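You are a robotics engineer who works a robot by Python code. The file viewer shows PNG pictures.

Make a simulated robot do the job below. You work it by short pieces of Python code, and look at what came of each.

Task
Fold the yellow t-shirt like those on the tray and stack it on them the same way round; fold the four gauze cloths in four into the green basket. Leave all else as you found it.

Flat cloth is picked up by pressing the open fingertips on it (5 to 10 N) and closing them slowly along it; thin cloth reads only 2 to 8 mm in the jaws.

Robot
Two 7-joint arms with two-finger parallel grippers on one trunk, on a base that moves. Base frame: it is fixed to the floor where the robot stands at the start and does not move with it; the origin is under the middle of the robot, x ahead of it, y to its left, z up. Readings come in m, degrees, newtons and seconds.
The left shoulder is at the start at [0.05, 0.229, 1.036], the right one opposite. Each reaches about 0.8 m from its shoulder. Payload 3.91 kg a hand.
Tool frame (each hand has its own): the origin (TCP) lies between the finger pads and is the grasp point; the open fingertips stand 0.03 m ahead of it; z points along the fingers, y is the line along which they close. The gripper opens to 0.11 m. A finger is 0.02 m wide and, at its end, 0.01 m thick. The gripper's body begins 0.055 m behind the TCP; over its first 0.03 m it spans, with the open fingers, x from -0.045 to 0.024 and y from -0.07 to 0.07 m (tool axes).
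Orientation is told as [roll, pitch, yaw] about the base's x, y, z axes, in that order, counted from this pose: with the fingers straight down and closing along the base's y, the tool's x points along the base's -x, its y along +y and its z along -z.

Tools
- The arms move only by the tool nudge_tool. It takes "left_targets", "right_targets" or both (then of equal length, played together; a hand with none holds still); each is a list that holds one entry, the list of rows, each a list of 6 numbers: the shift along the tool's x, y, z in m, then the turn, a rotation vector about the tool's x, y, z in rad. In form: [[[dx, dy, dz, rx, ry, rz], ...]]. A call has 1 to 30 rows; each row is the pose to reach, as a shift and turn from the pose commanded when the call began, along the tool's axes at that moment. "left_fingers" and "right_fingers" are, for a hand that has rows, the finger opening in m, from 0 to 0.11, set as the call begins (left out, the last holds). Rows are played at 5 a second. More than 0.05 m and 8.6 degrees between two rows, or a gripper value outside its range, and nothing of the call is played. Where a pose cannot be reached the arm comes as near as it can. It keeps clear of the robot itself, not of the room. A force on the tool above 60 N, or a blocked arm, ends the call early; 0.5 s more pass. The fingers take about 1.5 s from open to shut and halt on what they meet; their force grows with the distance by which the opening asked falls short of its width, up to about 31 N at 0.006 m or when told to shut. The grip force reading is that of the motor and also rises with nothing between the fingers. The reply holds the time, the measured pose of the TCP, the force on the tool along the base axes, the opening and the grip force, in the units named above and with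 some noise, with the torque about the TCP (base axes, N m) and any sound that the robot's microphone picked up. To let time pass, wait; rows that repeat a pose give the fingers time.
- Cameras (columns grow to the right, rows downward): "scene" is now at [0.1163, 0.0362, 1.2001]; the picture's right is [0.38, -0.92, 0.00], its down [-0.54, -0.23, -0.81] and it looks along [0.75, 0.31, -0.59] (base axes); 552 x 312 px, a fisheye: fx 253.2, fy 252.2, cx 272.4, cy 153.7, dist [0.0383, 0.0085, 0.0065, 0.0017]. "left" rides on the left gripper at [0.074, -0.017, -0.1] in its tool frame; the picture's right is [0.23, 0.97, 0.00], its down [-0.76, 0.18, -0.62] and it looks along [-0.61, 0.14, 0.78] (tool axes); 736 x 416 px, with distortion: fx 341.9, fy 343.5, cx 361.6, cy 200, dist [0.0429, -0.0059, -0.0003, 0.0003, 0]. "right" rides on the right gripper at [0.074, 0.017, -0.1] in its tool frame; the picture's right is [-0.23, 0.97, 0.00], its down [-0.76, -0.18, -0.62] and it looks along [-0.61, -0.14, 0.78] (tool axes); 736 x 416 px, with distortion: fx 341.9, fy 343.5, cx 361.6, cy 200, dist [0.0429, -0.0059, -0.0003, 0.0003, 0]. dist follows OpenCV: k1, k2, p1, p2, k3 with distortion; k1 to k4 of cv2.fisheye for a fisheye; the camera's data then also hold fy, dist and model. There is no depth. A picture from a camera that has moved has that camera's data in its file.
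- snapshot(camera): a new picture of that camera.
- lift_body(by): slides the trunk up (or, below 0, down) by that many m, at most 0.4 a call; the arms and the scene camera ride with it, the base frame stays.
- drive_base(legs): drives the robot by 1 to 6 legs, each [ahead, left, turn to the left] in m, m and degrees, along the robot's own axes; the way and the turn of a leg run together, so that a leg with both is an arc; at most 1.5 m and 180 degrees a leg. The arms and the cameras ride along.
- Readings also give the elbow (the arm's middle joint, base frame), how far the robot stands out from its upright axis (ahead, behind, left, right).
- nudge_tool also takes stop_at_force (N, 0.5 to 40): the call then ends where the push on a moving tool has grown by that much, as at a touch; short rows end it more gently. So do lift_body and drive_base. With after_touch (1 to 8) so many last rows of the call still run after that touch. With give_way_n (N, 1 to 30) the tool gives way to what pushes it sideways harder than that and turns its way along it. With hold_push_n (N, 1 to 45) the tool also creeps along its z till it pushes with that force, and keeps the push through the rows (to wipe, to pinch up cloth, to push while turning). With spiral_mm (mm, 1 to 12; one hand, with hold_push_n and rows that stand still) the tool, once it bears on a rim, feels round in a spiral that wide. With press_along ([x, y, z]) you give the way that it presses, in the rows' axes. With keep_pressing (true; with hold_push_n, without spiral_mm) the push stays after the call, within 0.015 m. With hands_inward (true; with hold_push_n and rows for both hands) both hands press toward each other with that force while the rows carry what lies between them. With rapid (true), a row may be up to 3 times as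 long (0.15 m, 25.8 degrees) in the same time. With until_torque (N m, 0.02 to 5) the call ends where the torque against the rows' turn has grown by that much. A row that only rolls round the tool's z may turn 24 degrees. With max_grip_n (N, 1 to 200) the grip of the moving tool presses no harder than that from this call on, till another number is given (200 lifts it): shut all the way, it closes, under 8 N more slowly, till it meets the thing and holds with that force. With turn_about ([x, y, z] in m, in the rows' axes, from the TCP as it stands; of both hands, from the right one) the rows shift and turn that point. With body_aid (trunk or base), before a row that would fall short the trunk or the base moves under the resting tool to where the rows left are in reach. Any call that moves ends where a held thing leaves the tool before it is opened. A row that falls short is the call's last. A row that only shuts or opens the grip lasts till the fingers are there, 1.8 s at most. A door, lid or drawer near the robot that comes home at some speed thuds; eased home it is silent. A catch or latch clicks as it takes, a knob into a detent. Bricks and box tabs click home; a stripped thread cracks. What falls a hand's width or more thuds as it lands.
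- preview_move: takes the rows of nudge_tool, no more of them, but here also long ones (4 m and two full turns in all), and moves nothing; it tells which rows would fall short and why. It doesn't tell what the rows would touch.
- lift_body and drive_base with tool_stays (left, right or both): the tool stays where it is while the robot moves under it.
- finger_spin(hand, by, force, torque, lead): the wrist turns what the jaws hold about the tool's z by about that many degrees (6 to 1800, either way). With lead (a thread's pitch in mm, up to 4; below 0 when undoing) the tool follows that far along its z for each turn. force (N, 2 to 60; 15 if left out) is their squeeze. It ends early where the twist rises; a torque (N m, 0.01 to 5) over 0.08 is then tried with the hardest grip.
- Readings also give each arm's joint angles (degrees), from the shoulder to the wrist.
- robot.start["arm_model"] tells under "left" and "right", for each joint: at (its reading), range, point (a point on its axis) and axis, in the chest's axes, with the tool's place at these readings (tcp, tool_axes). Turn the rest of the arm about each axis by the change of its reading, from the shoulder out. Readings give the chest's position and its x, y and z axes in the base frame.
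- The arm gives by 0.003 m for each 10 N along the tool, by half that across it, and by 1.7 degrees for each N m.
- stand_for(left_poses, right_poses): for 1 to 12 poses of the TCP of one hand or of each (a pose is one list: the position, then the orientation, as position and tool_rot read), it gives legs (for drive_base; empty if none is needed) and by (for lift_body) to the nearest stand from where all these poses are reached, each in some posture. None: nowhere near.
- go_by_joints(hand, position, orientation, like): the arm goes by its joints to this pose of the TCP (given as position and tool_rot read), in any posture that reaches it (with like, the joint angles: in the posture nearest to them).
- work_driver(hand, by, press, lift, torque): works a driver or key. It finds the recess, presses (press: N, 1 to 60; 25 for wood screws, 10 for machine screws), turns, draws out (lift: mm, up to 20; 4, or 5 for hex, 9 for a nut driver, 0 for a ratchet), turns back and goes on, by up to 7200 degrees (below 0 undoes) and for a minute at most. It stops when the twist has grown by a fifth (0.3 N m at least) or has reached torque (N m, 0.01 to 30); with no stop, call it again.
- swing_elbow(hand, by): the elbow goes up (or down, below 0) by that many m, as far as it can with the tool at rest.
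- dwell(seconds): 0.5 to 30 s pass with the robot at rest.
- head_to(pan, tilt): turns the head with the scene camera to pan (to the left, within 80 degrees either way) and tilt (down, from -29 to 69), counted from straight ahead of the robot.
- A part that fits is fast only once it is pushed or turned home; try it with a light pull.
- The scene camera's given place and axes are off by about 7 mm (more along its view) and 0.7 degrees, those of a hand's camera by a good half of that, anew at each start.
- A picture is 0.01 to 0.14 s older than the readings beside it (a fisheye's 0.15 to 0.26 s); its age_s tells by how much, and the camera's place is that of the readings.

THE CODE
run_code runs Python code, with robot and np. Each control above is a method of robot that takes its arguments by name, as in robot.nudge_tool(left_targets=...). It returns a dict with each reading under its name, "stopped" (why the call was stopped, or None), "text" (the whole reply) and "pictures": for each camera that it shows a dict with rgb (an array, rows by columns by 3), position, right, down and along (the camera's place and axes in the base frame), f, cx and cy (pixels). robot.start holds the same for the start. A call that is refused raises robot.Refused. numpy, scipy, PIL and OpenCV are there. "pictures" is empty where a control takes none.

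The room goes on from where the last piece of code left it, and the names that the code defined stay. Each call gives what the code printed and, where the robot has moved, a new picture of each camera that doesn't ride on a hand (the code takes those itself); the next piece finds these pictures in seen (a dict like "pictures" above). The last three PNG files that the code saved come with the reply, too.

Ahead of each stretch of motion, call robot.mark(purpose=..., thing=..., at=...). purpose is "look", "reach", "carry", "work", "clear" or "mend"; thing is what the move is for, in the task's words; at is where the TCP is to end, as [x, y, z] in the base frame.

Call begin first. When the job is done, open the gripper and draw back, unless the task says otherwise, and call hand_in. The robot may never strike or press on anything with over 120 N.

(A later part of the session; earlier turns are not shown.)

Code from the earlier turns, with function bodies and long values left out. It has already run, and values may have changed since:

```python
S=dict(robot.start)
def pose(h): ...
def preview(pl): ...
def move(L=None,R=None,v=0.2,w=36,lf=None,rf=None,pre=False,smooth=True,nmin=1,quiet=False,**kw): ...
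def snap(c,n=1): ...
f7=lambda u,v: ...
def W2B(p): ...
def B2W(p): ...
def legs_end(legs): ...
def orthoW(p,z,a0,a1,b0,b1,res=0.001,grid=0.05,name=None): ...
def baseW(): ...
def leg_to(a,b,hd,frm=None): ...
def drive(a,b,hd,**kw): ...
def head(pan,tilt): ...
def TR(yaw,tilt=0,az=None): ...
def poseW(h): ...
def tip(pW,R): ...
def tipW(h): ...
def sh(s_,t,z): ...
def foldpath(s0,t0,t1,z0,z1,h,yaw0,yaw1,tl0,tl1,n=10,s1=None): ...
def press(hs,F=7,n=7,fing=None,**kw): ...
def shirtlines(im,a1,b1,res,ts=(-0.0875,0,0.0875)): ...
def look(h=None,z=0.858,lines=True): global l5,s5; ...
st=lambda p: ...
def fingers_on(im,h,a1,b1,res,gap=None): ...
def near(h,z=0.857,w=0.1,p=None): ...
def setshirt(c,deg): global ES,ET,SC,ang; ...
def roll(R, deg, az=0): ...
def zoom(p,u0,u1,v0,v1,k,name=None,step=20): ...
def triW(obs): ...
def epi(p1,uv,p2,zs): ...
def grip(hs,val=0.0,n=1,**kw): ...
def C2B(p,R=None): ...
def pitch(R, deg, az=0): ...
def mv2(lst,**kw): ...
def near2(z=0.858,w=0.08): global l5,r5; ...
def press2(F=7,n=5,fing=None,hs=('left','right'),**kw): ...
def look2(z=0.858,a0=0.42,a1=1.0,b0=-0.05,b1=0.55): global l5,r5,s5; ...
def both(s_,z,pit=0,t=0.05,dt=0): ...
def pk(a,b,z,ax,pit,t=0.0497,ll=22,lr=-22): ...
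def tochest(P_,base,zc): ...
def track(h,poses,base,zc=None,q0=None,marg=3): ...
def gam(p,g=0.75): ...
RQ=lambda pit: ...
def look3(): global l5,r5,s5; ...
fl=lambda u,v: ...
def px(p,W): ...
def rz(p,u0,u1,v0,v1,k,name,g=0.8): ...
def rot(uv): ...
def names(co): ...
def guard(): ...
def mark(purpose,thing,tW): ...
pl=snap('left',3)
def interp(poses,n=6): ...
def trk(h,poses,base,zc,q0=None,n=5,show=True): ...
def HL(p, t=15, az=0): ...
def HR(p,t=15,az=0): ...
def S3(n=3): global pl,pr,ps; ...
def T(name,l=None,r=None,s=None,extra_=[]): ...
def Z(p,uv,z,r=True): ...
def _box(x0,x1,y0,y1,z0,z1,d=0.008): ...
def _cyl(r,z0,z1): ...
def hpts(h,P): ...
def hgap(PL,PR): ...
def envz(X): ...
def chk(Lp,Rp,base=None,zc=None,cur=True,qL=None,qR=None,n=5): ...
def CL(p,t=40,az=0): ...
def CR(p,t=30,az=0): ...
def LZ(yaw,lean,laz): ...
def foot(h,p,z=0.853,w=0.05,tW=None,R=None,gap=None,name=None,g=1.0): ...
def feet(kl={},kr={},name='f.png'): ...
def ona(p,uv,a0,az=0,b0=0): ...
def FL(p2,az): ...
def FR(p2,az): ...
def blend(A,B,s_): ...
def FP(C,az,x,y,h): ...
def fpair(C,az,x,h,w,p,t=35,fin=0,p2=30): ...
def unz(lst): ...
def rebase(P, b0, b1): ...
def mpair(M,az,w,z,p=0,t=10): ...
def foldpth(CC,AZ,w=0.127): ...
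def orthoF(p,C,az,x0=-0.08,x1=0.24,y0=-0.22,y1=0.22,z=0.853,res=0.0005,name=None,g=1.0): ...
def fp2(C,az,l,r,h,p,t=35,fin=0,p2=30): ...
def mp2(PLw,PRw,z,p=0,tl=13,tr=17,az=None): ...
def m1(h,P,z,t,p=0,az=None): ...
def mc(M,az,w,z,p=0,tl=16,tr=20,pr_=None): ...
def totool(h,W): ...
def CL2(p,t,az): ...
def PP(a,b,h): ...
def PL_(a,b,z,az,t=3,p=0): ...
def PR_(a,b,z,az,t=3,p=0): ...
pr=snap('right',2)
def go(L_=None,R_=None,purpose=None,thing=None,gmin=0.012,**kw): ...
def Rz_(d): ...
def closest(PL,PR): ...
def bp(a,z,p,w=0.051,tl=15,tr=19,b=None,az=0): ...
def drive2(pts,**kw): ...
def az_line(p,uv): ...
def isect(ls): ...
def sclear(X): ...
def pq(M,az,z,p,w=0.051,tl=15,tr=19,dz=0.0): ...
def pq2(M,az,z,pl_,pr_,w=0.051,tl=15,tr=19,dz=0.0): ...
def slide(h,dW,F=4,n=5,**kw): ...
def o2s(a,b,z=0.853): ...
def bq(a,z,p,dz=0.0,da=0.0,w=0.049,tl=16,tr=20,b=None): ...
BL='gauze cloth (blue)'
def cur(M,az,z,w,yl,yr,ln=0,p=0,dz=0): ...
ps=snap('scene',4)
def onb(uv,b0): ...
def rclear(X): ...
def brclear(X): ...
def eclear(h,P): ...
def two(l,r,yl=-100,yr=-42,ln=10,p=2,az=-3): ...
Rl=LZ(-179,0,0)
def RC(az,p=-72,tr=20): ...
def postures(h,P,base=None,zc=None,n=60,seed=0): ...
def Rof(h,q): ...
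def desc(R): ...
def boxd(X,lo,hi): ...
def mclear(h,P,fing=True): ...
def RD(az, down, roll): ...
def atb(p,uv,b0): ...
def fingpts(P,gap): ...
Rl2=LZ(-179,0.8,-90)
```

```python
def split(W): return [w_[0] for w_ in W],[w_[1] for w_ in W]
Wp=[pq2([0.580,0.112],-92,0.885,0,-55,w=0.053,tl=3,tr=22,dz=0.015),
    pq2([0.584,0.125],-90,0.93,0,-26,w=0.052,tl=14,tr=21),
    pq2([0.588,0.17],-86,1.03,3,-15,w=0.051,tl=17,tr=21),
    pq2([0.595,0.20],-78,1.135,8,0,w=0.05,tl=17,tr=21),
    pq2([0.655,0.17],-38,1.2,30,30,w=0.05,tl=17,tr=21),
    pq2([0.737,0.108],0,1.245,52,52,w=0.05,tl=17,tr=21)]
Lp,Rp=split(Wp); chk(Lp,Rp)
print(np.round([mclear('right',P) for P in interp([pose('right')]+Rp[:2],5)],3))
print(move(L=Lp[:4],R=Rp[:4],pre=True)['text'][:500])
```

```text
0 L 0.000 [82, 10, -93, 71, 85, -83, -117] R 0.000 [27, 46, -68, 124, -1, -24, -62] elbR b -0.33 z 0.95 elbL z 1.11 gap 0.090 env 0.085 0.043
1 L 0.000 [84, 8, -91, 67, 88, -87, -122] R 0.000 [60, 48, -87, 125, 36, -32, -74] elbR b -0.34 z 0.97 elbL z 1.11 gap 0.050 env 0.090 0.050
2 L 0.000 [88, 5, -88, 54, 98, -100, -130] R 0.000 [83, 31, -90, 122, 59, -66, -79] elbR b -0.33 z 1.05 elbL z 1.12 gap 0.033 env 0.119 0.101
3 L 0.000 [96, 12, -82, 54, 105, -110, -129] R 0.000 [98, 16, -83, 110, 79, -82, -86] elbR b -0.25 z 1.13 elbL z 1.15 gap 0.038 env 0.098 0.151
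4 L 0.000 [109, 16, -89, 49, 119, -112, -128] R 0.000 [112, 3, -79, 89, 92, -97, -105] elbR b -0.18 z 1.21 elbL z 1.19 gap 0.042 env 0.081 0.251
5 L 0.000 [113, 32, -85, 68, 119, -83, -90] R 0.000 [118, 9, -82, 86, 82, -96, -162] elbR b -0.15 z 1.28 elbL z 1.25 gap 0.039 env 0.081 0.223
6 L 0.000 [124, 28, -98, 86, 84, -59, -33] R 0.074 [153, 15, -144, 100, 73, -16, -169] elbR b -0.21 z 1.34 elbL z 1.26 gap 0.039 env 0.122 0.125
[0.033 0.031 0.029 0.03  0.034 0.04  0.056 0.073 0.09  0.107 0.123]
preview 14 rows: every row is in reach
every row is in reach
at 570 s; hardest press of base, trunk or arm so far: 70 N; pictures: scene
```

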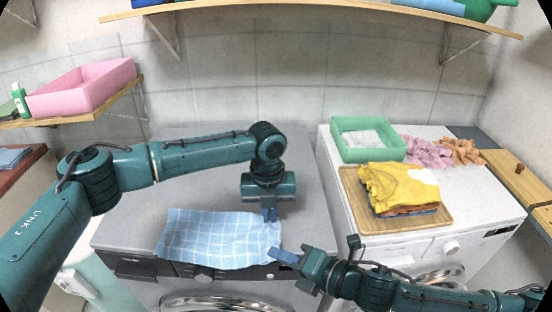

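```python
def cand(a1,d1,a2,d2,r2):
    W1=(pq2([0.580,0.112],-92,0.895,6,0,w=0.053,tl=8,dz=0.01)[0],tip([0.528,0.112,0.905],RD(a1,d1,15)))
    W2=(pq2([0.582,0.125],-92,0.94,12,0,w=0.052,tl=16)[0],tip([0.530,0.125,0.945],RD(a2,d2,r2)))
    W3=pq2([0.586,0.16],-90,1.02,8,-25,w=0.051,tl=17,tr=19)
    return [W1,W2,W3]+Wp[3:]
res=[]
for a1,d1,a2,d2,r2 in [(a1,d1,a2,d2,r2) for a1 in(70,80,90) for d1 in(8,16,24) for a2,d2 in((90,25),(90,40),(100,30),(80,40)) for r2 in(5,)]:
    Lp,Rp=split(cand(a1,d1,a2,d2,r2))
    e,Q,E=trk('right',[pose('right')]+Rp,baseW(),S['chest position'][2],None,6,False)
    if Q[-1][5]>0 and e.max()<0.004:
        IL,IR=interp([pose('left')]+Lp[:3],4),interp([pose('right')]+Rp[:3],4)
        res.append((a1,d1,a2,d2,r2,round(np.abs(np.diff(Q,axis=0)).max()),round(min(hgap(a_,b_) for a_,b_ in zip(IL,IR)),3),round(min(mclear('right',P) for P in IR),3)))
for r_ in res: print(r_)
```

```text
(70, 8, 90, 25, 5, 33, np.float64(0.027), np.float64(0.005))
(70, 8, 90, 40, 5, 16, np.float64(0.02), np.float64(0.005))
(70, 8, 100, 30, 5, 23, np.float64(0.019), np.float64(0.005))
(70, 8, 80, 40, 5, 36, np.float64(0.029), np.float64(0.005))
(70, 16, 90, 25, 5, 39, np.float64(0.027), np.float64(0.014))
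(70, 16, 90, 40, 5, 18, np.float64(0.02), np.float64(0.014))
(70, 16, 100, 30, 5, 23, np.float64(0.019), np.float64(0.014))
(70, 16, 80, 40, 5, 36, np.float64(0.029), np.float64(0.014))
(70, 24, 90, 25, 5, 39, np.float64(0.027), np.float64(0.021))
(70, 24, 90, 40, 5, 22, np.float64(0.02), np.float64(0.021))
(70, 24, 100, 30, 5, 23, np.float64(0.019), np.float64(0.021))
(70, 24, 80, 40, 5, 36, np.float64(0.029), np.float64(0.021))
(80, 8, 90, 25, 5, 29, np.float64(0.027), np.float64(0.001))
(80, 8, 90, 40, 5, 16, np.float64(0.02), np.float64(0.001))
(80, 8, 100, 30, 5, 22, np.float64(0.019), np.float64(0.001))
(80, 8, 80, 40, 5, 24, np.float64(0.029), np.float64(0.001))
(80, 16, 90, 25, 5, 39, np.float64(0.027), np.float64(0.008))
(80, 16, 90, 40, 5, 16, np.float64(0.02), np.float64(0.008))
(80, 16, 100, 30, 5, 23, np.float64(0.019), np.float64(0.008))
(80, 16, 80, 40, 5, 36, np.float64(0.029), np.float64(0.008))
(80, 24, 90, 25, 5, 39, np.float64(0.027), np.float64(0.014))
(80, 24, 90, 40, 5, 16, np.float64(0.02), np.float64(0.014))
(80, 24, 100, 30, 5, 23, np.float64(0.019), np.float64(0.014))
(80, 24, 80, 40, 5, 36, np.float64(0.029), np.float64(0.014))
(90, 8, 90, 25, 5, 30, np.float64(0.027), np.float64(-0.004))
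(90, 8, 90, 40, 5, 16, np.float64(0.02), np.float64(-0.004))
(90, 8, 100, 30, 5, 22, np.float64(0.019), np.float64(-0.004))
(90, 8, 80, 40, 5, 22, np.float64(0.029), np.float64(-0.004))
(90, 16, 90, 25, 5, 39, np.float64(0.027), np.float64(0.004))
(90, 16, 90, 40, 5, 16, np.float64(0.02), np.float64(0.004))
(90, 16, 100, 30, 5, 23, np.float64(0.019), np.float64(0.004))
(90, 16, 80, 40, 5, 31, np.float64(0.029), np.float64(0.004))
(90, 24, 90, 25, 5, 39, np.float64(0.027), np.float64(0.011))
(90, 24, 90, 40, 5, 16, np.float64(0.02), np.float64(0.011))
(90, 24, 100, 30, 5, 23, np.float64(0.019), np.float64(0.011))
(90, 24, 80, 40, 5, 36, np.float64(0.029), np.float64(0.011))
at 570 s; hardest press of base, trunk or arm so far: 70 N; pictures: none, as the robot has not moved
```

```python
Wq=cand(76,24,88,42,5); Lp,Rp=split(Wq); chk(Lp,Rp)
ok=go(Lp[:3],Rp[:3],'carry',BL,v=0.12,w=32,max_grip_n=12)
S3(2); zoom(ps,130,380,60,300,4,'s.png',step=20); rz(pr,0,736,0,416,1,'r.png'); rz(pl,0,736,0,416,1,'l.png')
```

```text
0 L 0.000 [82, 10, -93, 71, 85, -83, -117] R 0.000 [27, 46, -68, 124, -1, -24, -62] elbR b -0.33 z 0.95 elbL z 1.11 gap 0.090 env 0.085 0.043
1 L 0.000 [84, 10, -88, 64, 94, -88, -128] R 0.000 [88, 46, -119, 117, 42, 2, -74] elbR b -0.35 z 0.98 elbL z 1.11 gap 0.054 env 0.091 0.016
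2 L 0.000 [86, 10, -82, 57, 103, -96, -135] R 0.000 [124, 22, -144, 112, 24, 17, -23] elbR b -0.32 z 1.17 elbL z 1.12 gap 0.030 env 0.119 0.041
3 L 0.000 [94, 12, -81, 56, 106, -107, -133] R 0.000 [154, -6, -144, 115, -6, 11, 42] elbR b -0.21 z 1.33 elbL z 1.14 gap 0.021 env 0.103 0.122
4 L 0.000 [109, 16, -89, 49, 119, -112, -128] R 0.000 [165, -17, -139, 89, -11, 51, 37] elbR b -0.07 z 1.43 elbL z 1.19 gap 0.036 env 0.081 0.248
5 L 0.000 [113, 32, -85, 68, 119, -83, -90] R 0.000 [163, -9, -140, 86, -35, 51, -2] elbR b -0.06 z 1.43 elbL z 1.25 gap 0.039 env 0.081 0.223
6 L 0.000 [124, 28, -98, 86, 84, -59, -33] R 0.000 [149, 17, -138, 85, -54, 29, -48] elbR b -0.20 z 1.40 elbL z 1.26 gap 0.039 env 0.122 0.125
min gap 0.021 env 0.011 elbR b -0.35
preview 13 rows: every row is in reach
  > left joints allow a turn about the tool's z of: [40.0, -320.0]
  > right joints allow a turn about the tool's z of: [160.0, -270.0]
  > hardest press of base, trunk or arm so far: 70 N
  > stops so far: 2
  left [0.5819, 0.3236, 1.0451] [8.2, -16.8, -167.6] F [-1.3, 0.7, 0.4] gap 0.002 12.5 q [93.1, 12.4, -79.7, 56.5, 104.6, -107.0, -132.1]
  right [0.4701, 0.2767, 1.0452] [-26.3, 17.3, -173.3] F [0.3, 0.5, -0.5] gap 0.0023 12.5 q [157.1, -9.5, -146.8, 115.7, 23.9, 11.4, 13.9]
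  t 573.1 base [0.0856, 0.1342, 14.4] chest [0.0855, 0.1362, 1.1501]
at 573 s; hardest press of base, trunk or arm so far: 70 N; pictures: scene, s.png, r.png, l.png
```

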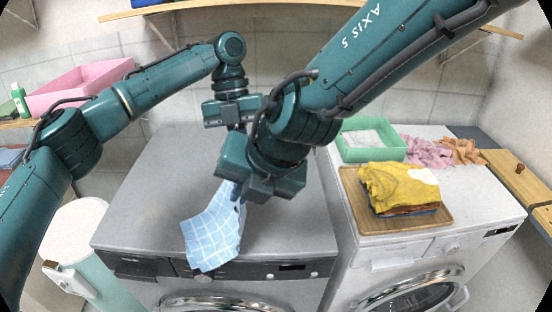

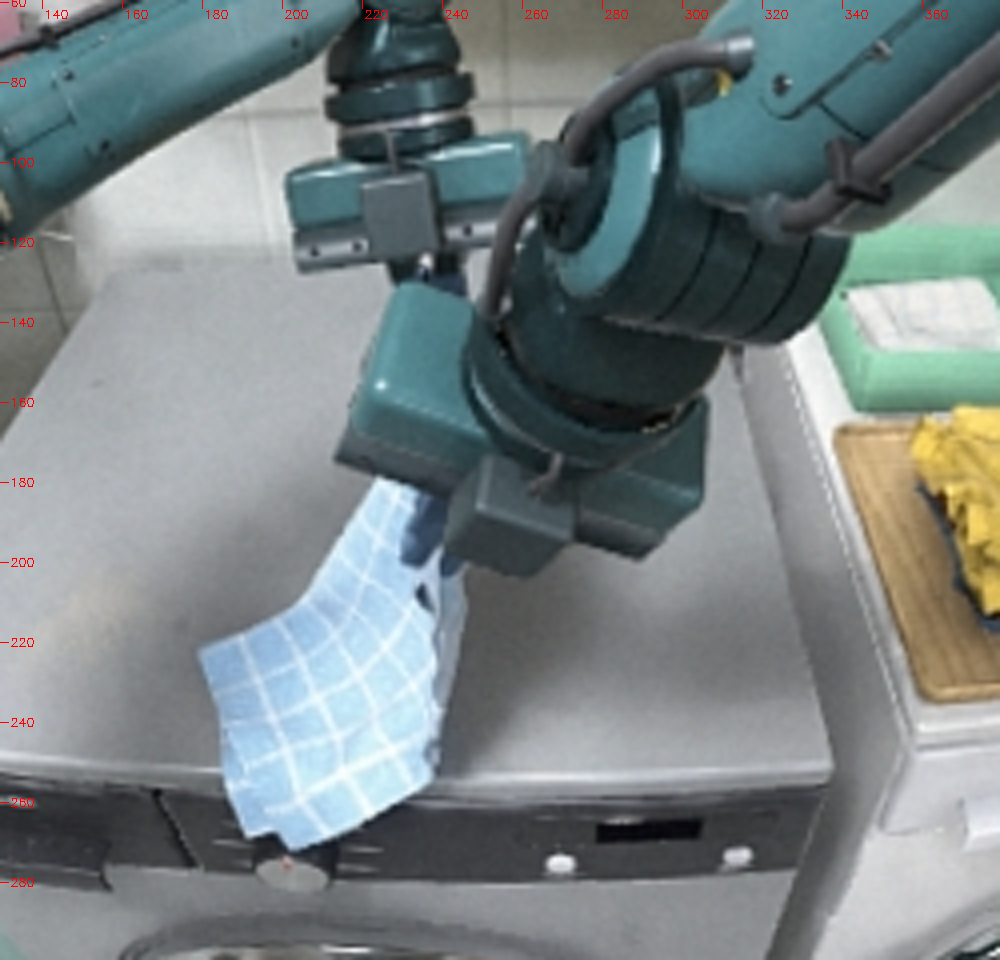

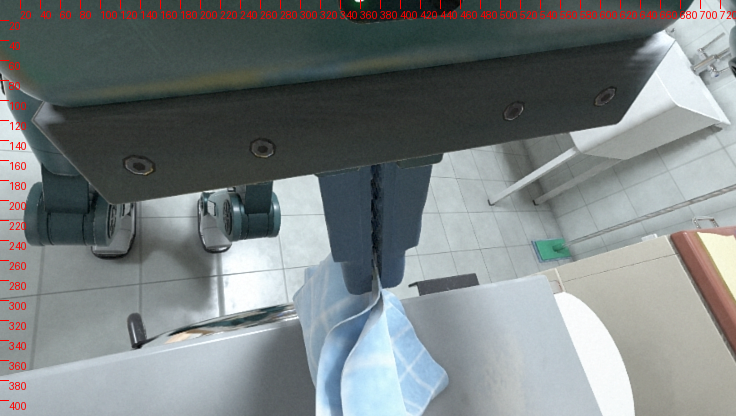

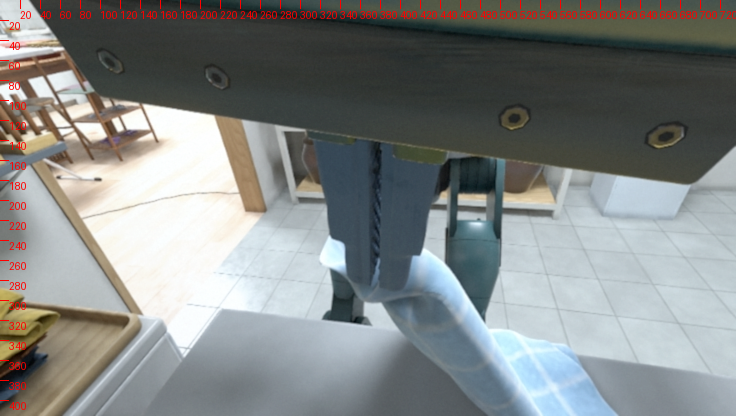

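```python
Lp,Rp=split([pq2([0.60,0.205],-80,1.135,8,-8,w=0.05,tl=17,tr=21)]+Wp[4:]); chk(Lp,Rp)
ok=go(Lp,Rp,'carry',BL,v=0.14,w=32)
S3(2); zoom(ps,130,430,0,300,3,'s.png',step=20); rz(pr,0,736,0,416,1,'r.png'); rz(pl,0,736,0,416,1,'l.png'); print(S['right_elbow'] if 'right_elbow' in S else list(S.keys()))
```

```text
0 L 0.000 [93, 12, -80, 56, 105, -107, -133] R 0.000 [154, -6, -144, 116, -4, 11, 40] elbR b -0.08 z 1.42 elbL z 1.17 gap 0.035 env 0.105 0.216
1 L 0.000 [111, 14, -93, 45, 122, -112, -133] R 0.000 [163, -13, -140, 91, -7, 46, 37] elbR b -0.07 z 1.43 elbL z 1.18 gap 0.036 env 0.075 0.244
2 L 0.000 [116, 33, -90, 68, 122, -81, -92] R 0.000 [163, -10, -141, 86, -34, 50, -3] elbR b -0.06 z 1.43 elbL z 1.26 gap 0.039 env 0.075 0.223
3 L 0.000 [129, 27, -104, 86, 89, -55, -33] R 0.000 [149, 16, -138, 85, -53, 28, -49] elbR b -0.20 z 1.40 elbL z 1.28 gap 0.039 env 0.122 0.125
min gap 0.036 env 0.074 elbR b -0.20
preview 22 rows: every row is in reach
  > left joints allow a turn about the tool's z of: [140.0, -210.0]
  > right joints allow a turn about the tool's z of: [210.0, -130.0]
  > hardest press of base, trunk or arm so far: 70 N
  > stops so far: 2
  left [0.6499, 0.3426, 1.2625] [53.4, -10.3, -88.9] F [-0.6, 0.0, 0.1] gap 0.002 12.9 q [118.3, 28.2, -89.1, 85.5, 78.8, -64.1, -33.4]
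  right [0.6783, 0.2272, 1.2622] [54.2, 12.8, -58.4] F [0.2, 0.7, 0.1] gap 0.0023 12.7 q [128.3, 28.5, -104.6, 85.9, -88.2, 50.0, -36.0]
  t 580.2 base [0.0856, 0.1342, 14.4] chest [0.0856, 0.136, 1.151]
[0.4401, -0.146, 1.3209]
at 581 s; hardest press of base, trunk or arm so far: 70 N; pictures: scene, s.png, r.png, l.png
```

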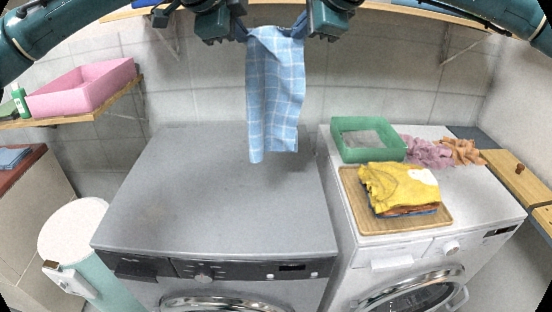

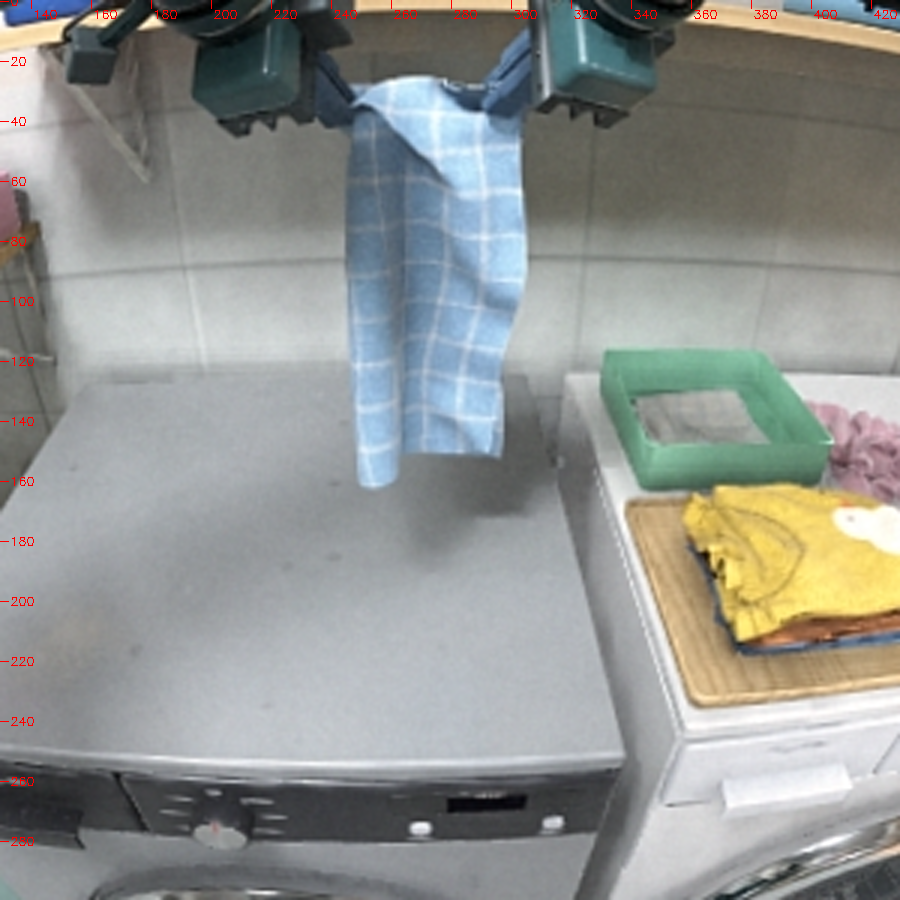

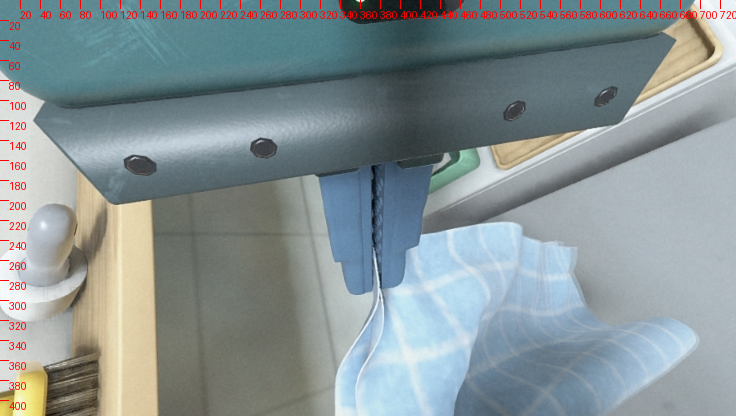

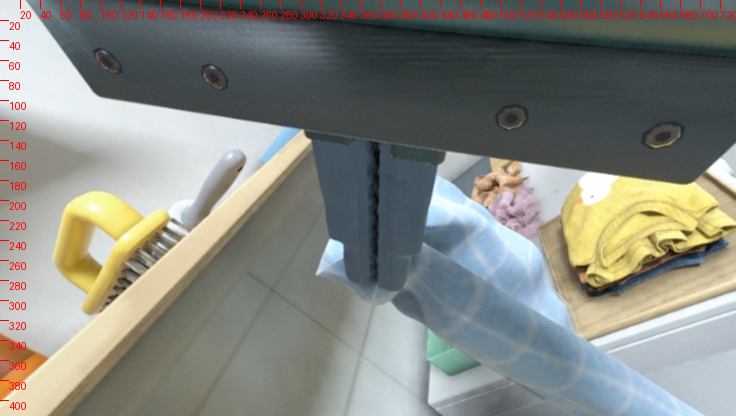

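```python
Lp,Rp=split([pq2([0.737,0.108],0,1.25,52,52,w=0.056,tl=16,tr=20)])
ok=go(Lp,Rp,'carry',BL,v=0.05)
mark('carry',BL,[0.78,-0.222,1.27]); drive2([(0.178,-0.222,0)])
print(baseW(),tipW('left'),tipW('right'))
S3(3); zoom(ps,200,360,0,220,4,'s.png',step=20); rz(pr,0,736,0,416,1,'r.png'); rz(pl,0,736,0,416,1,'l.png')
```

```text
min gap 0.045 env 0.126 elbR b -0.25
preview 1 rows: every row is in reach
  > left joints allow a turn about the tool's z of: [130.0, -210.0]
  > right joints allow a turn about the tool's z of: [210.0, -130.0]
  > hardest press of base, trunk or arm so far: 70 N
  > stops so far: 2
  left [0.6465, 0.3483, 1.2676] [52.7, -10.0, -88.1] F [0.9, -3.4, 0.1] gap 0.002 12.4 q [118.9, 28.5, -88.9, 85.1, 79.7, -65.5, -34.0]
  right [0.6799, 0.2244, 1.2674] [53.6, 12.5, -59.0] F [-1.0, 4.1, 0.3] gap 0.0023 13.0 q [128.6, 28.2, -104.3, 84.6, -87.1, 51.4, -37.1]
  t 582.8 base [0.0855, 0.1342, 14.4] chest [0.0855, 0.1362, 1.151]
  > hardest press of base, trunk or arm so far: 70 N
  > stops so far: 2
  left [0.7847, 0.055, 1.2678] [52.8, -10.0, -87.7] F [0.8, -2.9, 0.0] gap 0.002 12.4 q [119.0, 28.5, -88.8, 85.2, 79.7, -65.6, -34.0]
  right [0.8185, -0.0685, 1.2676] [53.6, 12.4, -58.7] F [-1.4, 4.0, 0.1] gap 0.0023 12.9 q [128.7, 28.2, -104.3, 84.7, -87.2, 51.5, -37.0]
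  t 586.4 base [0.2252, -0.1614, 14.7] chest [0.2251, -0.161, 1.151]
  legs [[0.062, -0.33, 0.4]] took 3.6 baseW [ 0.176 -0.214 -0.1  ]
(np.float64(0.17649968178288766), np.float64(-0.21357167960789974), -0.10000000000000142) [ 0.7954 -0.1555  1.2499] [ 0.7959 -0.2648  1.2502]
at 587 s; hardest press of base, trunk or arm so far: 70 N; pictures: scene, s.png, r.png, l.png
```

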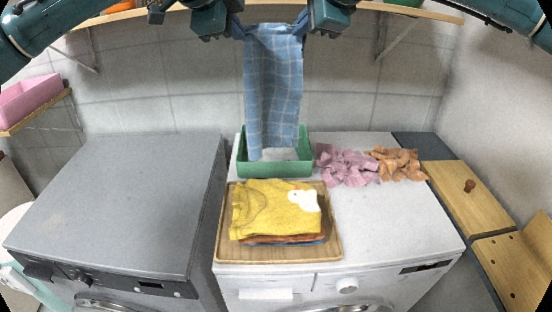

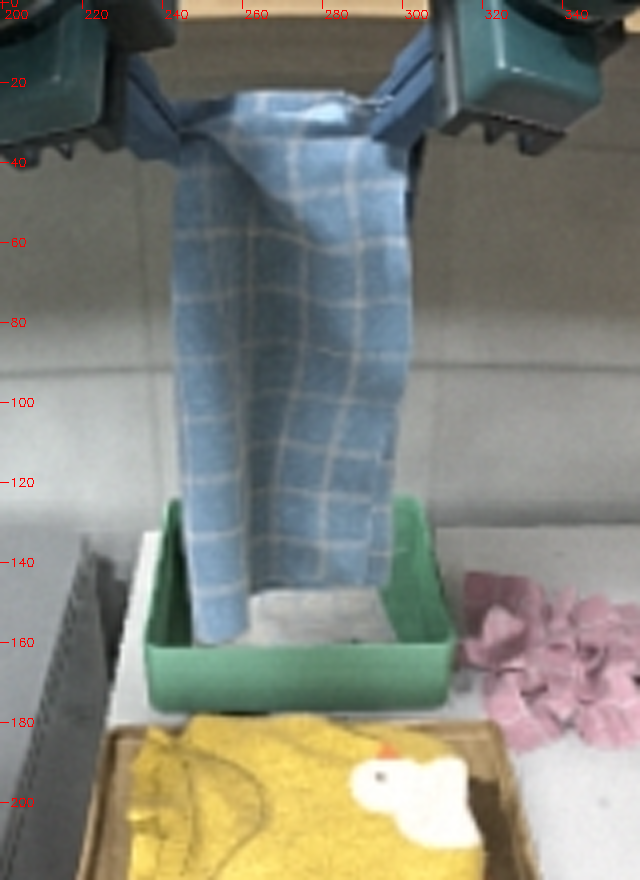

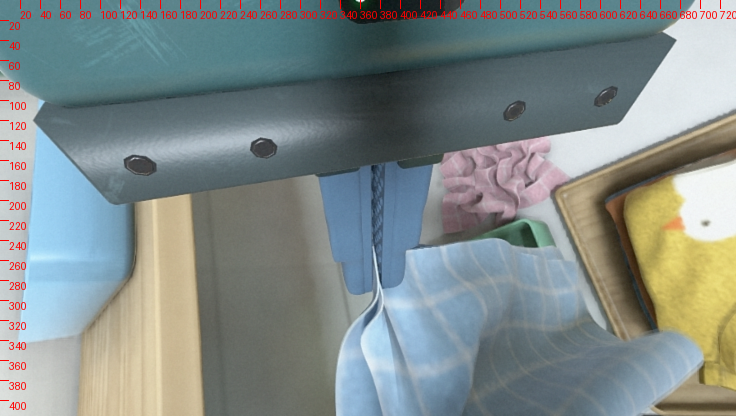

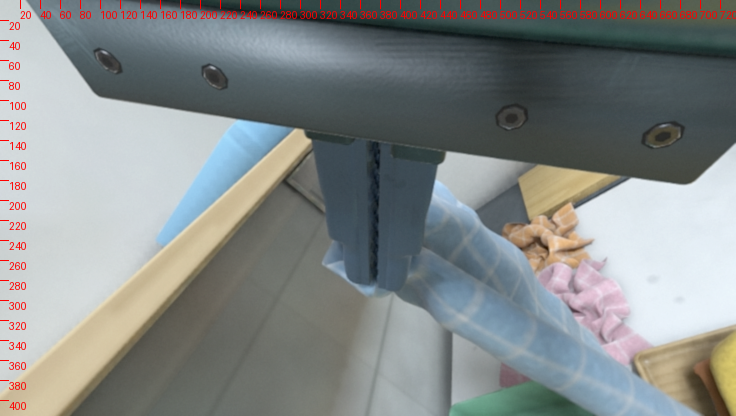

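```python
T('crest',r=(698,338),s=(256,159.5)); T('right corner',r=(574,247),s=(297,145.5)); T('valley',r=(590,315),s=(266,147))
rz(pr,330,736,200,416,3,'r.png',g=1.3); rz(pl,300,736,160,416,3,'l.png',g=1.3); zoom(ps,230,320,10,170,7,'s.png',step=10)
```

```text
crest [ 0.733  -0.1825  0.9995] [0.0013, 0.0013]
right corner [ 0.7858 -0.2707  1.0007] [0.0019, 0.0019]
valley [ 0.7988 -0.2047  0.9877] [0.0036, 0.0036]
at 587 s; hardest press of base, trunk or arm so far: 70 N; pictures: r.png, l.png, s.png
```

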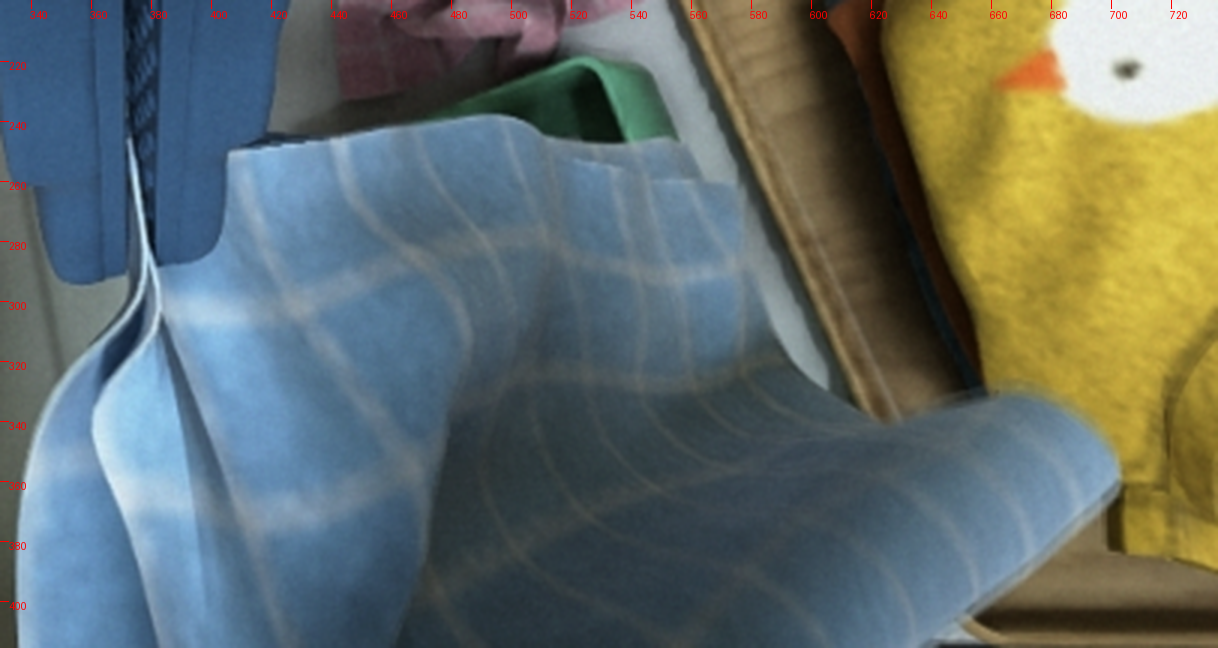

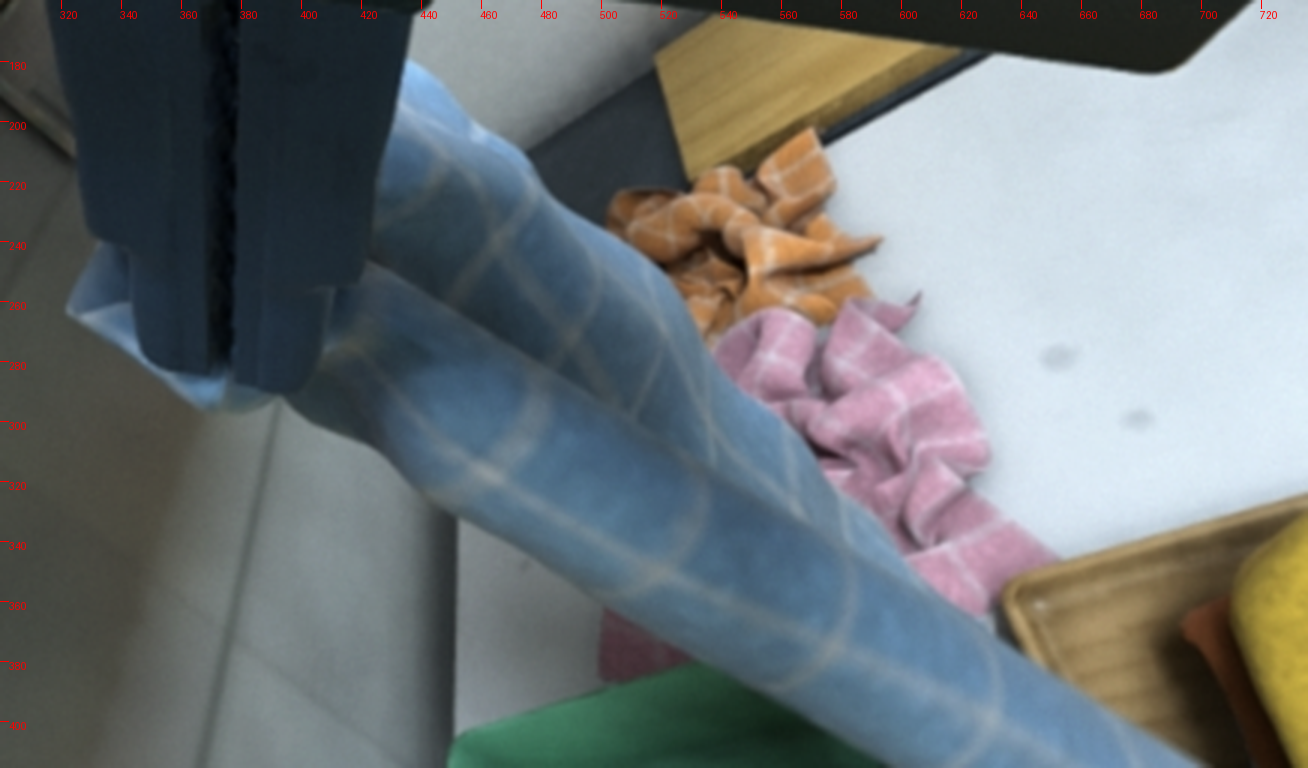

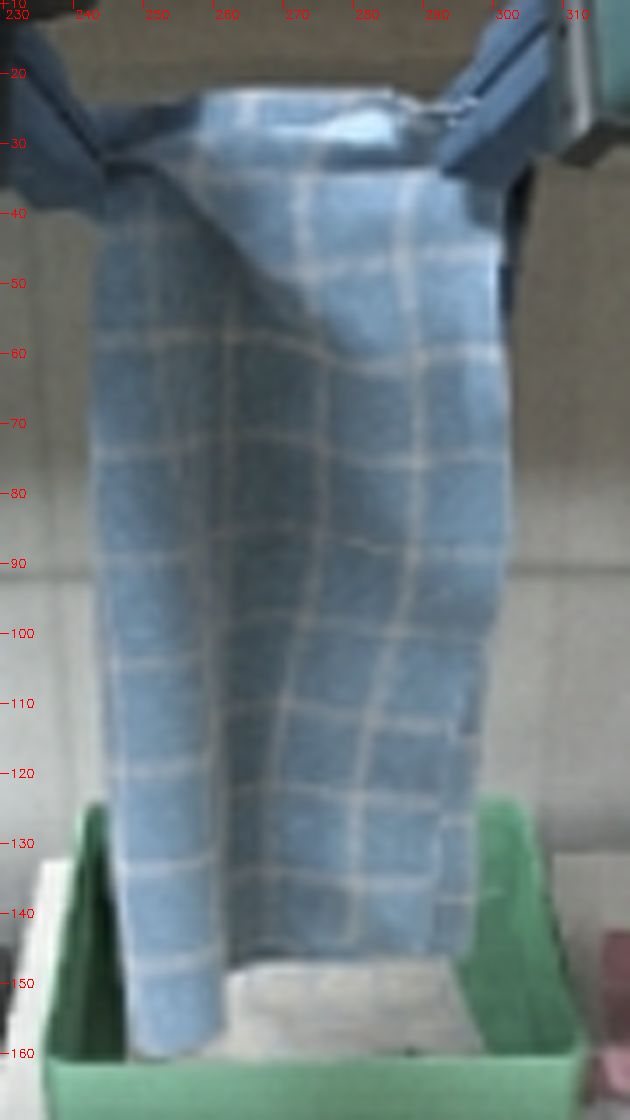

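```python
bM=-0.218
Lp,Rp=split([bq(0.826,1.228,58,dz=0.026,w=0.05)]); chk(Lp,Rp)
ok=go(Lp,Rp,'carry',BL,v=0.06)
S3(3); rz(pr,330,736,200,416,3,'r.png',g=1.3); zoom(ps,230,320,10,180,6,'s.png',step=10)
```

```text
0 L 0.000 [119, 28, -89, 85, 80, -65, -34] R 0.000 [129, 28, -104, 85, -87, 52, -37] elbR b -0.57 z 1.32 elbL z 1.29 gap 0.049 env 0.075 0.066
1 L 0.000 [114, 27, -92, 87, 68, -57, -29] R 0.000 [127, 28, -107, 84, -96, 45, -34] elbR b -0.57 z 1.32 elbL z 1.27 gap 0.043 env 0.056 0.047
min gap 0.043 env 0.047 elbR b -0.57
preview 6 rows: every row is in reach
  > left joints allow a turn about the tool's z of: [150.0, -260.0]
  > right joints allow a turn about the tool's z of: [210.0, -130.0]
  > hardest press of base, trunk or arm so far: 70 N
  > stops so far: 2
  left [0.8161, 0.0501, 1.2303] [58.9, -8.5, -89.0] F [-0.6, 0.2, 0.4] gap 0.002 12.6 q [114.0, 27.6, -91.7, 86.6, 67.9, -57.6, -29.0]
  right [0.8467, -0.0642, 1.2558] [59.7, 10.4, -57.8] F [0.8, 1.0, 0.1] gap 0.0023 12.5 q [126.2, 27.8, -106.5, 84.1, -96.0, 44.8, -34.0]
  t 588.7 base [0.2253, -0.1616, 14.7] chest [0.2253, -0.1615, 1.151]
at 589 s; hardest press of base, trunk or arm so far: 70 N; pictures: scene, r.png, s.png
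```

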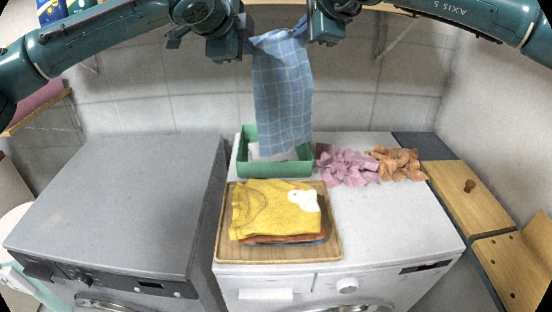

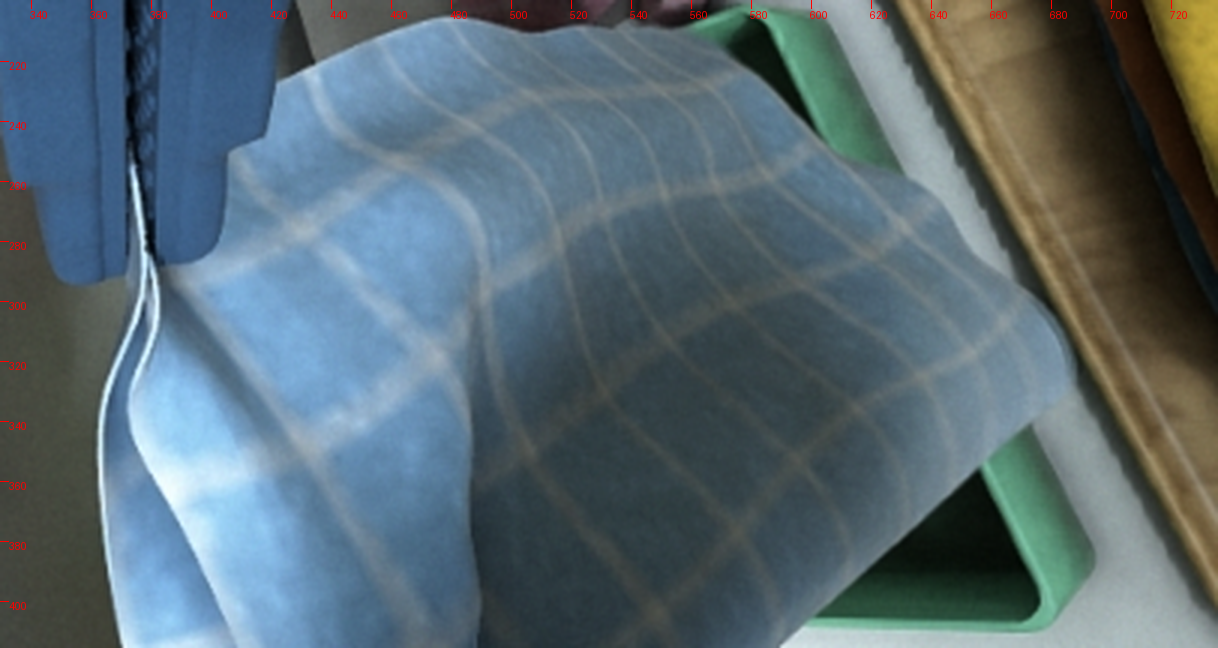

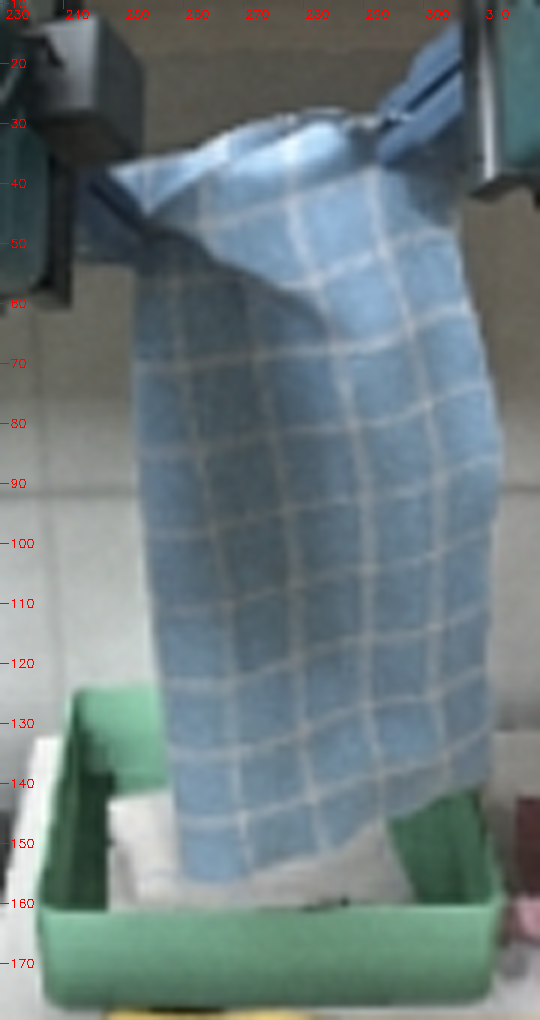

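```python
T('left',r=(683,331),s=(257.5,156)); T('l1',r=(672,300),s=(268,156)); T('l2',r=(641,267),s=(281.5,152)); T('l3',r=(600,248),s=(291,146)); T('l4',r=(575,223),s=(301,142)); T('right',r=(556,210),s=(309,140))
print(tipW('left'),tipW('right'))
for uv in[(236,161),(311,160),(241.5,124.5)]: print(Z(ps,uv,0.909,r=False))
for uv in[(247,142),(247,160),(296,159)]: print(Z(ps,uv,0.868,r=False))
```

```text
left [ 0.8061 -0.1851  0.9559] [0.0055, 0.0055]
l1 [ 0.8027 -0.2104  0.9586] [0.0049, 0.0049]
l2 [ 0.8104 -0.242   0.9655] [0.0034, 0.0034]
l3 [ 0.8323 -0.2661  0.969 ] [0.003, 0.003]
l4 [ 0.8411 -0.2929  0.9757] [0.0041, 0.0041]
right [ 0.8532 -0.3132  0.9741] [0.0022, 0.0022]
[ 0.8262 -0.1684  1.215 ] [ 0.8261 -0.268   1.2409]
[ 0.85   -0.1176  0.909 ]
[ 0.8538 -0.3219  0.909 ]
[ 1.0592 -0.1121  0.909 ]
[ 1.0118 -0.1326  0.868 ]
[ 0.9103 -0.1406  0.868 ]
[ 0.9148 -0.2878  0.868 ]
at 589 s; hardest press of base, trunk or arm so far: 70 N; pictures: none, as the robot has not moved
```

```python
bM=-0.209
Lp,Rp=split([bq(0.860,1.200,64,dz=0.018,da=-0.018,w=0.049),bq(0.879,1.175,64,dz=0.017,da=-0.024,w=0.0485),bq(0.882,1.155,62,dz=0.017,da=-0.024,w=0.0485)]); chk(Lp,Rp)
ok=go(Lp,Rp,'carry',BL,v=0.05)
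S3(3); rz(pr,330,736,170,416,3,'r.png',g=1.0); rz(pl,330,736,170,416,3,'l.png',g=1.0); zoom(ps,220,330,40,185,6,'s.png',step=10)
```

```text
0 L 0.000 [114, 27, -92, 86, 68, -58, -29] R 0.000 [126, 28, -107, 84, -96, 45, -34] elbR b -0.57 z 1.31 elbL z 1.27 gap 0.043 env 0.055 0.046
1 L 0.000 [109, 27, -94, 83, 58, -49, -27] R 0.000 [122, 26, -110, 85, -112, 38, -23] elbR b -0.57 z 1.30 elbL z 1.24 gap 0.041 env 0.025 0.031
2 L 0.000 [106, 25, -95, 78, 56, -45, -28] R 0.000 [119, 25, -111, 83, -115, 35, -21] elbR b -0.56 z 1.28 elbL z 1.23 gap 0.041 env 0.024 0.025
3 L 0.000 [105, 24, -96, 77, 58, -45, -29] R 0.000 [117, 25, -112, 82, -114, 35, -22] elbR b -0.56 z 1.28 elbL z 1.22 gap 0.041 env 0.035 0.031
min gap 0.041 env 0.024 elbR b -0.57
preview 12 rows: every row is in reach
  > left joints allow a turn about the tool's z of: [170.0, -260.0]
  > right joints allow a turn about the tool's z of: [250.0, -170.0]
  > hardest press of base, trunk or arm so far: 70 N
  > stops so far: 2
  left [0.8787, 0.0745, 1.1599] [63.0, -7.2, -89.2] F [-0.7, 0.6, 0.2] gap 0.002 12.7 q [104.7, 24.5, -95.7, 77.1, 56.9, -45.3, -28.4]
  right [0.8852, -0.0431, 1.1771] [63.3, 9.2, -57.6] F [0.7, 0.3, 0.2] gap 0.0023 12.4 q [117.7, 24.3, -111.8, 81.8, -113.2, 34.9, -22.0]
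  t 593.3 base [0.2253, -0.1616, 14.7] chest [0.2253, -0.1615, 1.1513]
at 594 s; hardest press of base, trunk or arm so far: 70 N; pictures: scene, r.png, l.png, s.png
```

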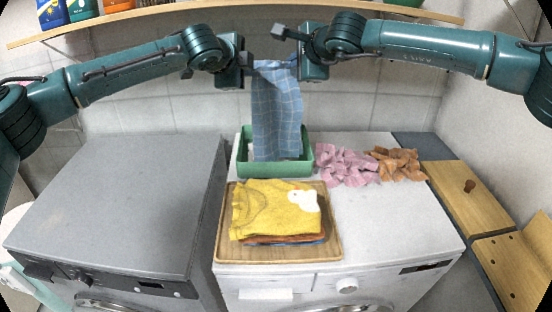

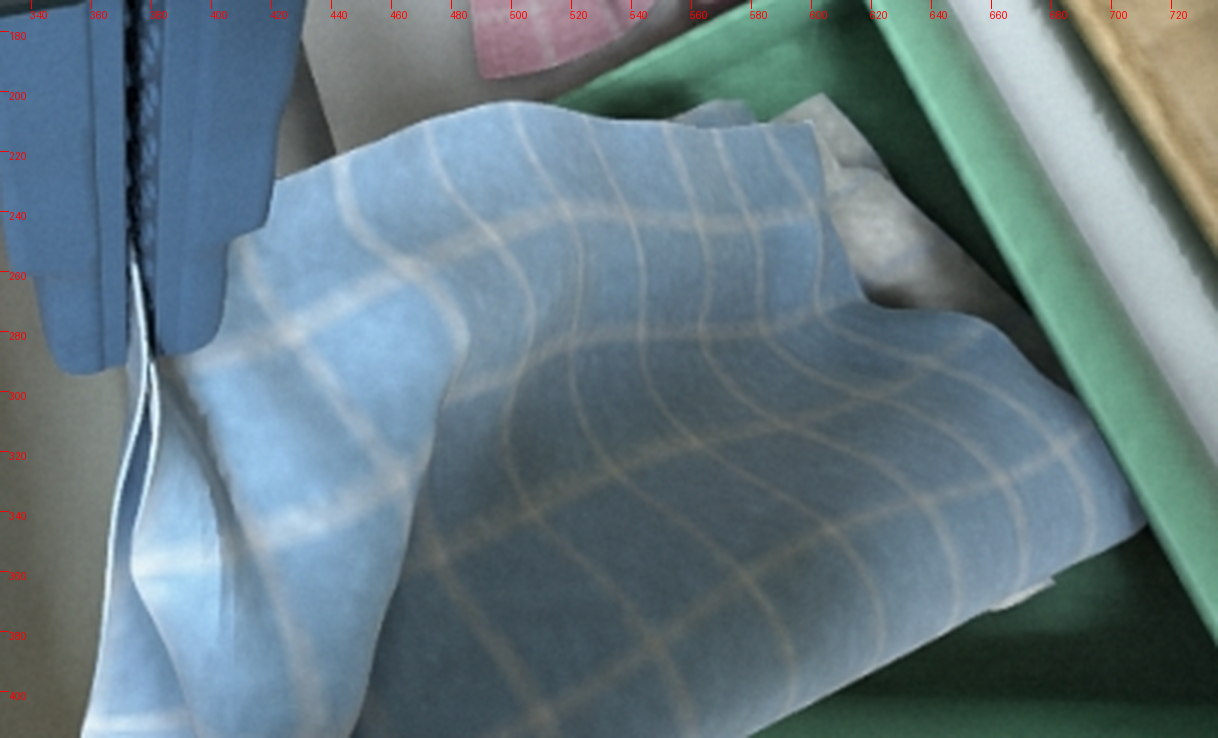

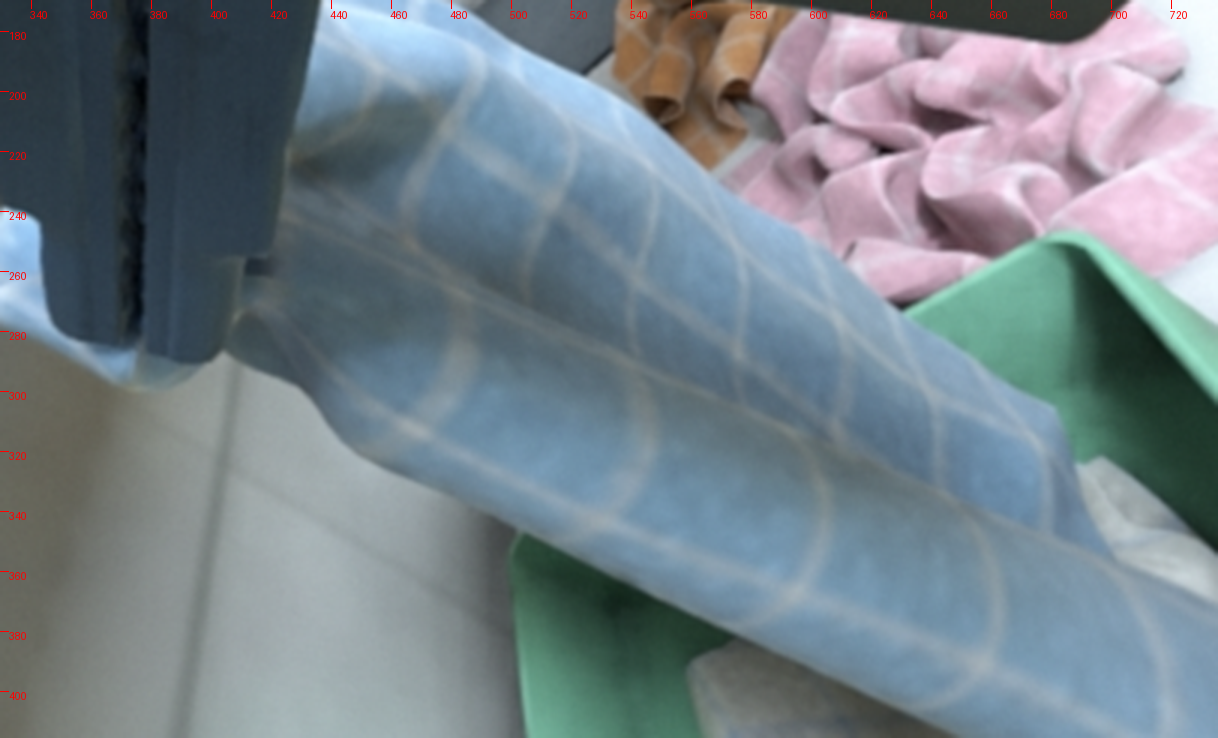

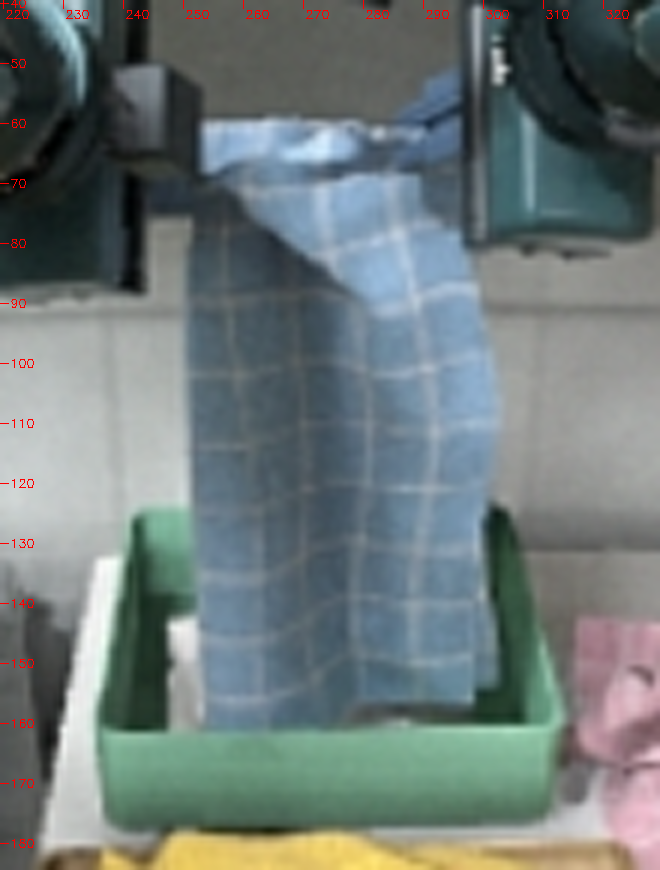

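```python
T('right top',r=(600,211),s=(298.5,156.5),l=(681,306)); T('valley',r=(616,268),s=(279,157))
print(Z(pr,(712,342),0.888),Z(pr,(655,276),0.89),Z(pr,(603,201),0.868),Z(pr,(680,363),0.865))
print(tipW('left'),tipW('right'))
```

```text
right top [ 0.8773 -0.2886  0.902 ] [0.0029, 0.0005, 0.0025]
valley [ 0.8878 -0.2369  0.8953] [0.0015, 0.0015]
[ 0.8521 -0.172   0.888 ] [ 0.8654 -0.2254  0.89  ] [ 0.8843 -0.3025  0.868 ] [ 0.8857 -0.1533  0.865 ]
[ 0.8941 -0.1606  1.1464] [ 0.8697 -0.2576  1.1638]
at 594 s; hardest press of base, trunk or arm so far: 70 N; pictures: none, as the robot has not moved
```

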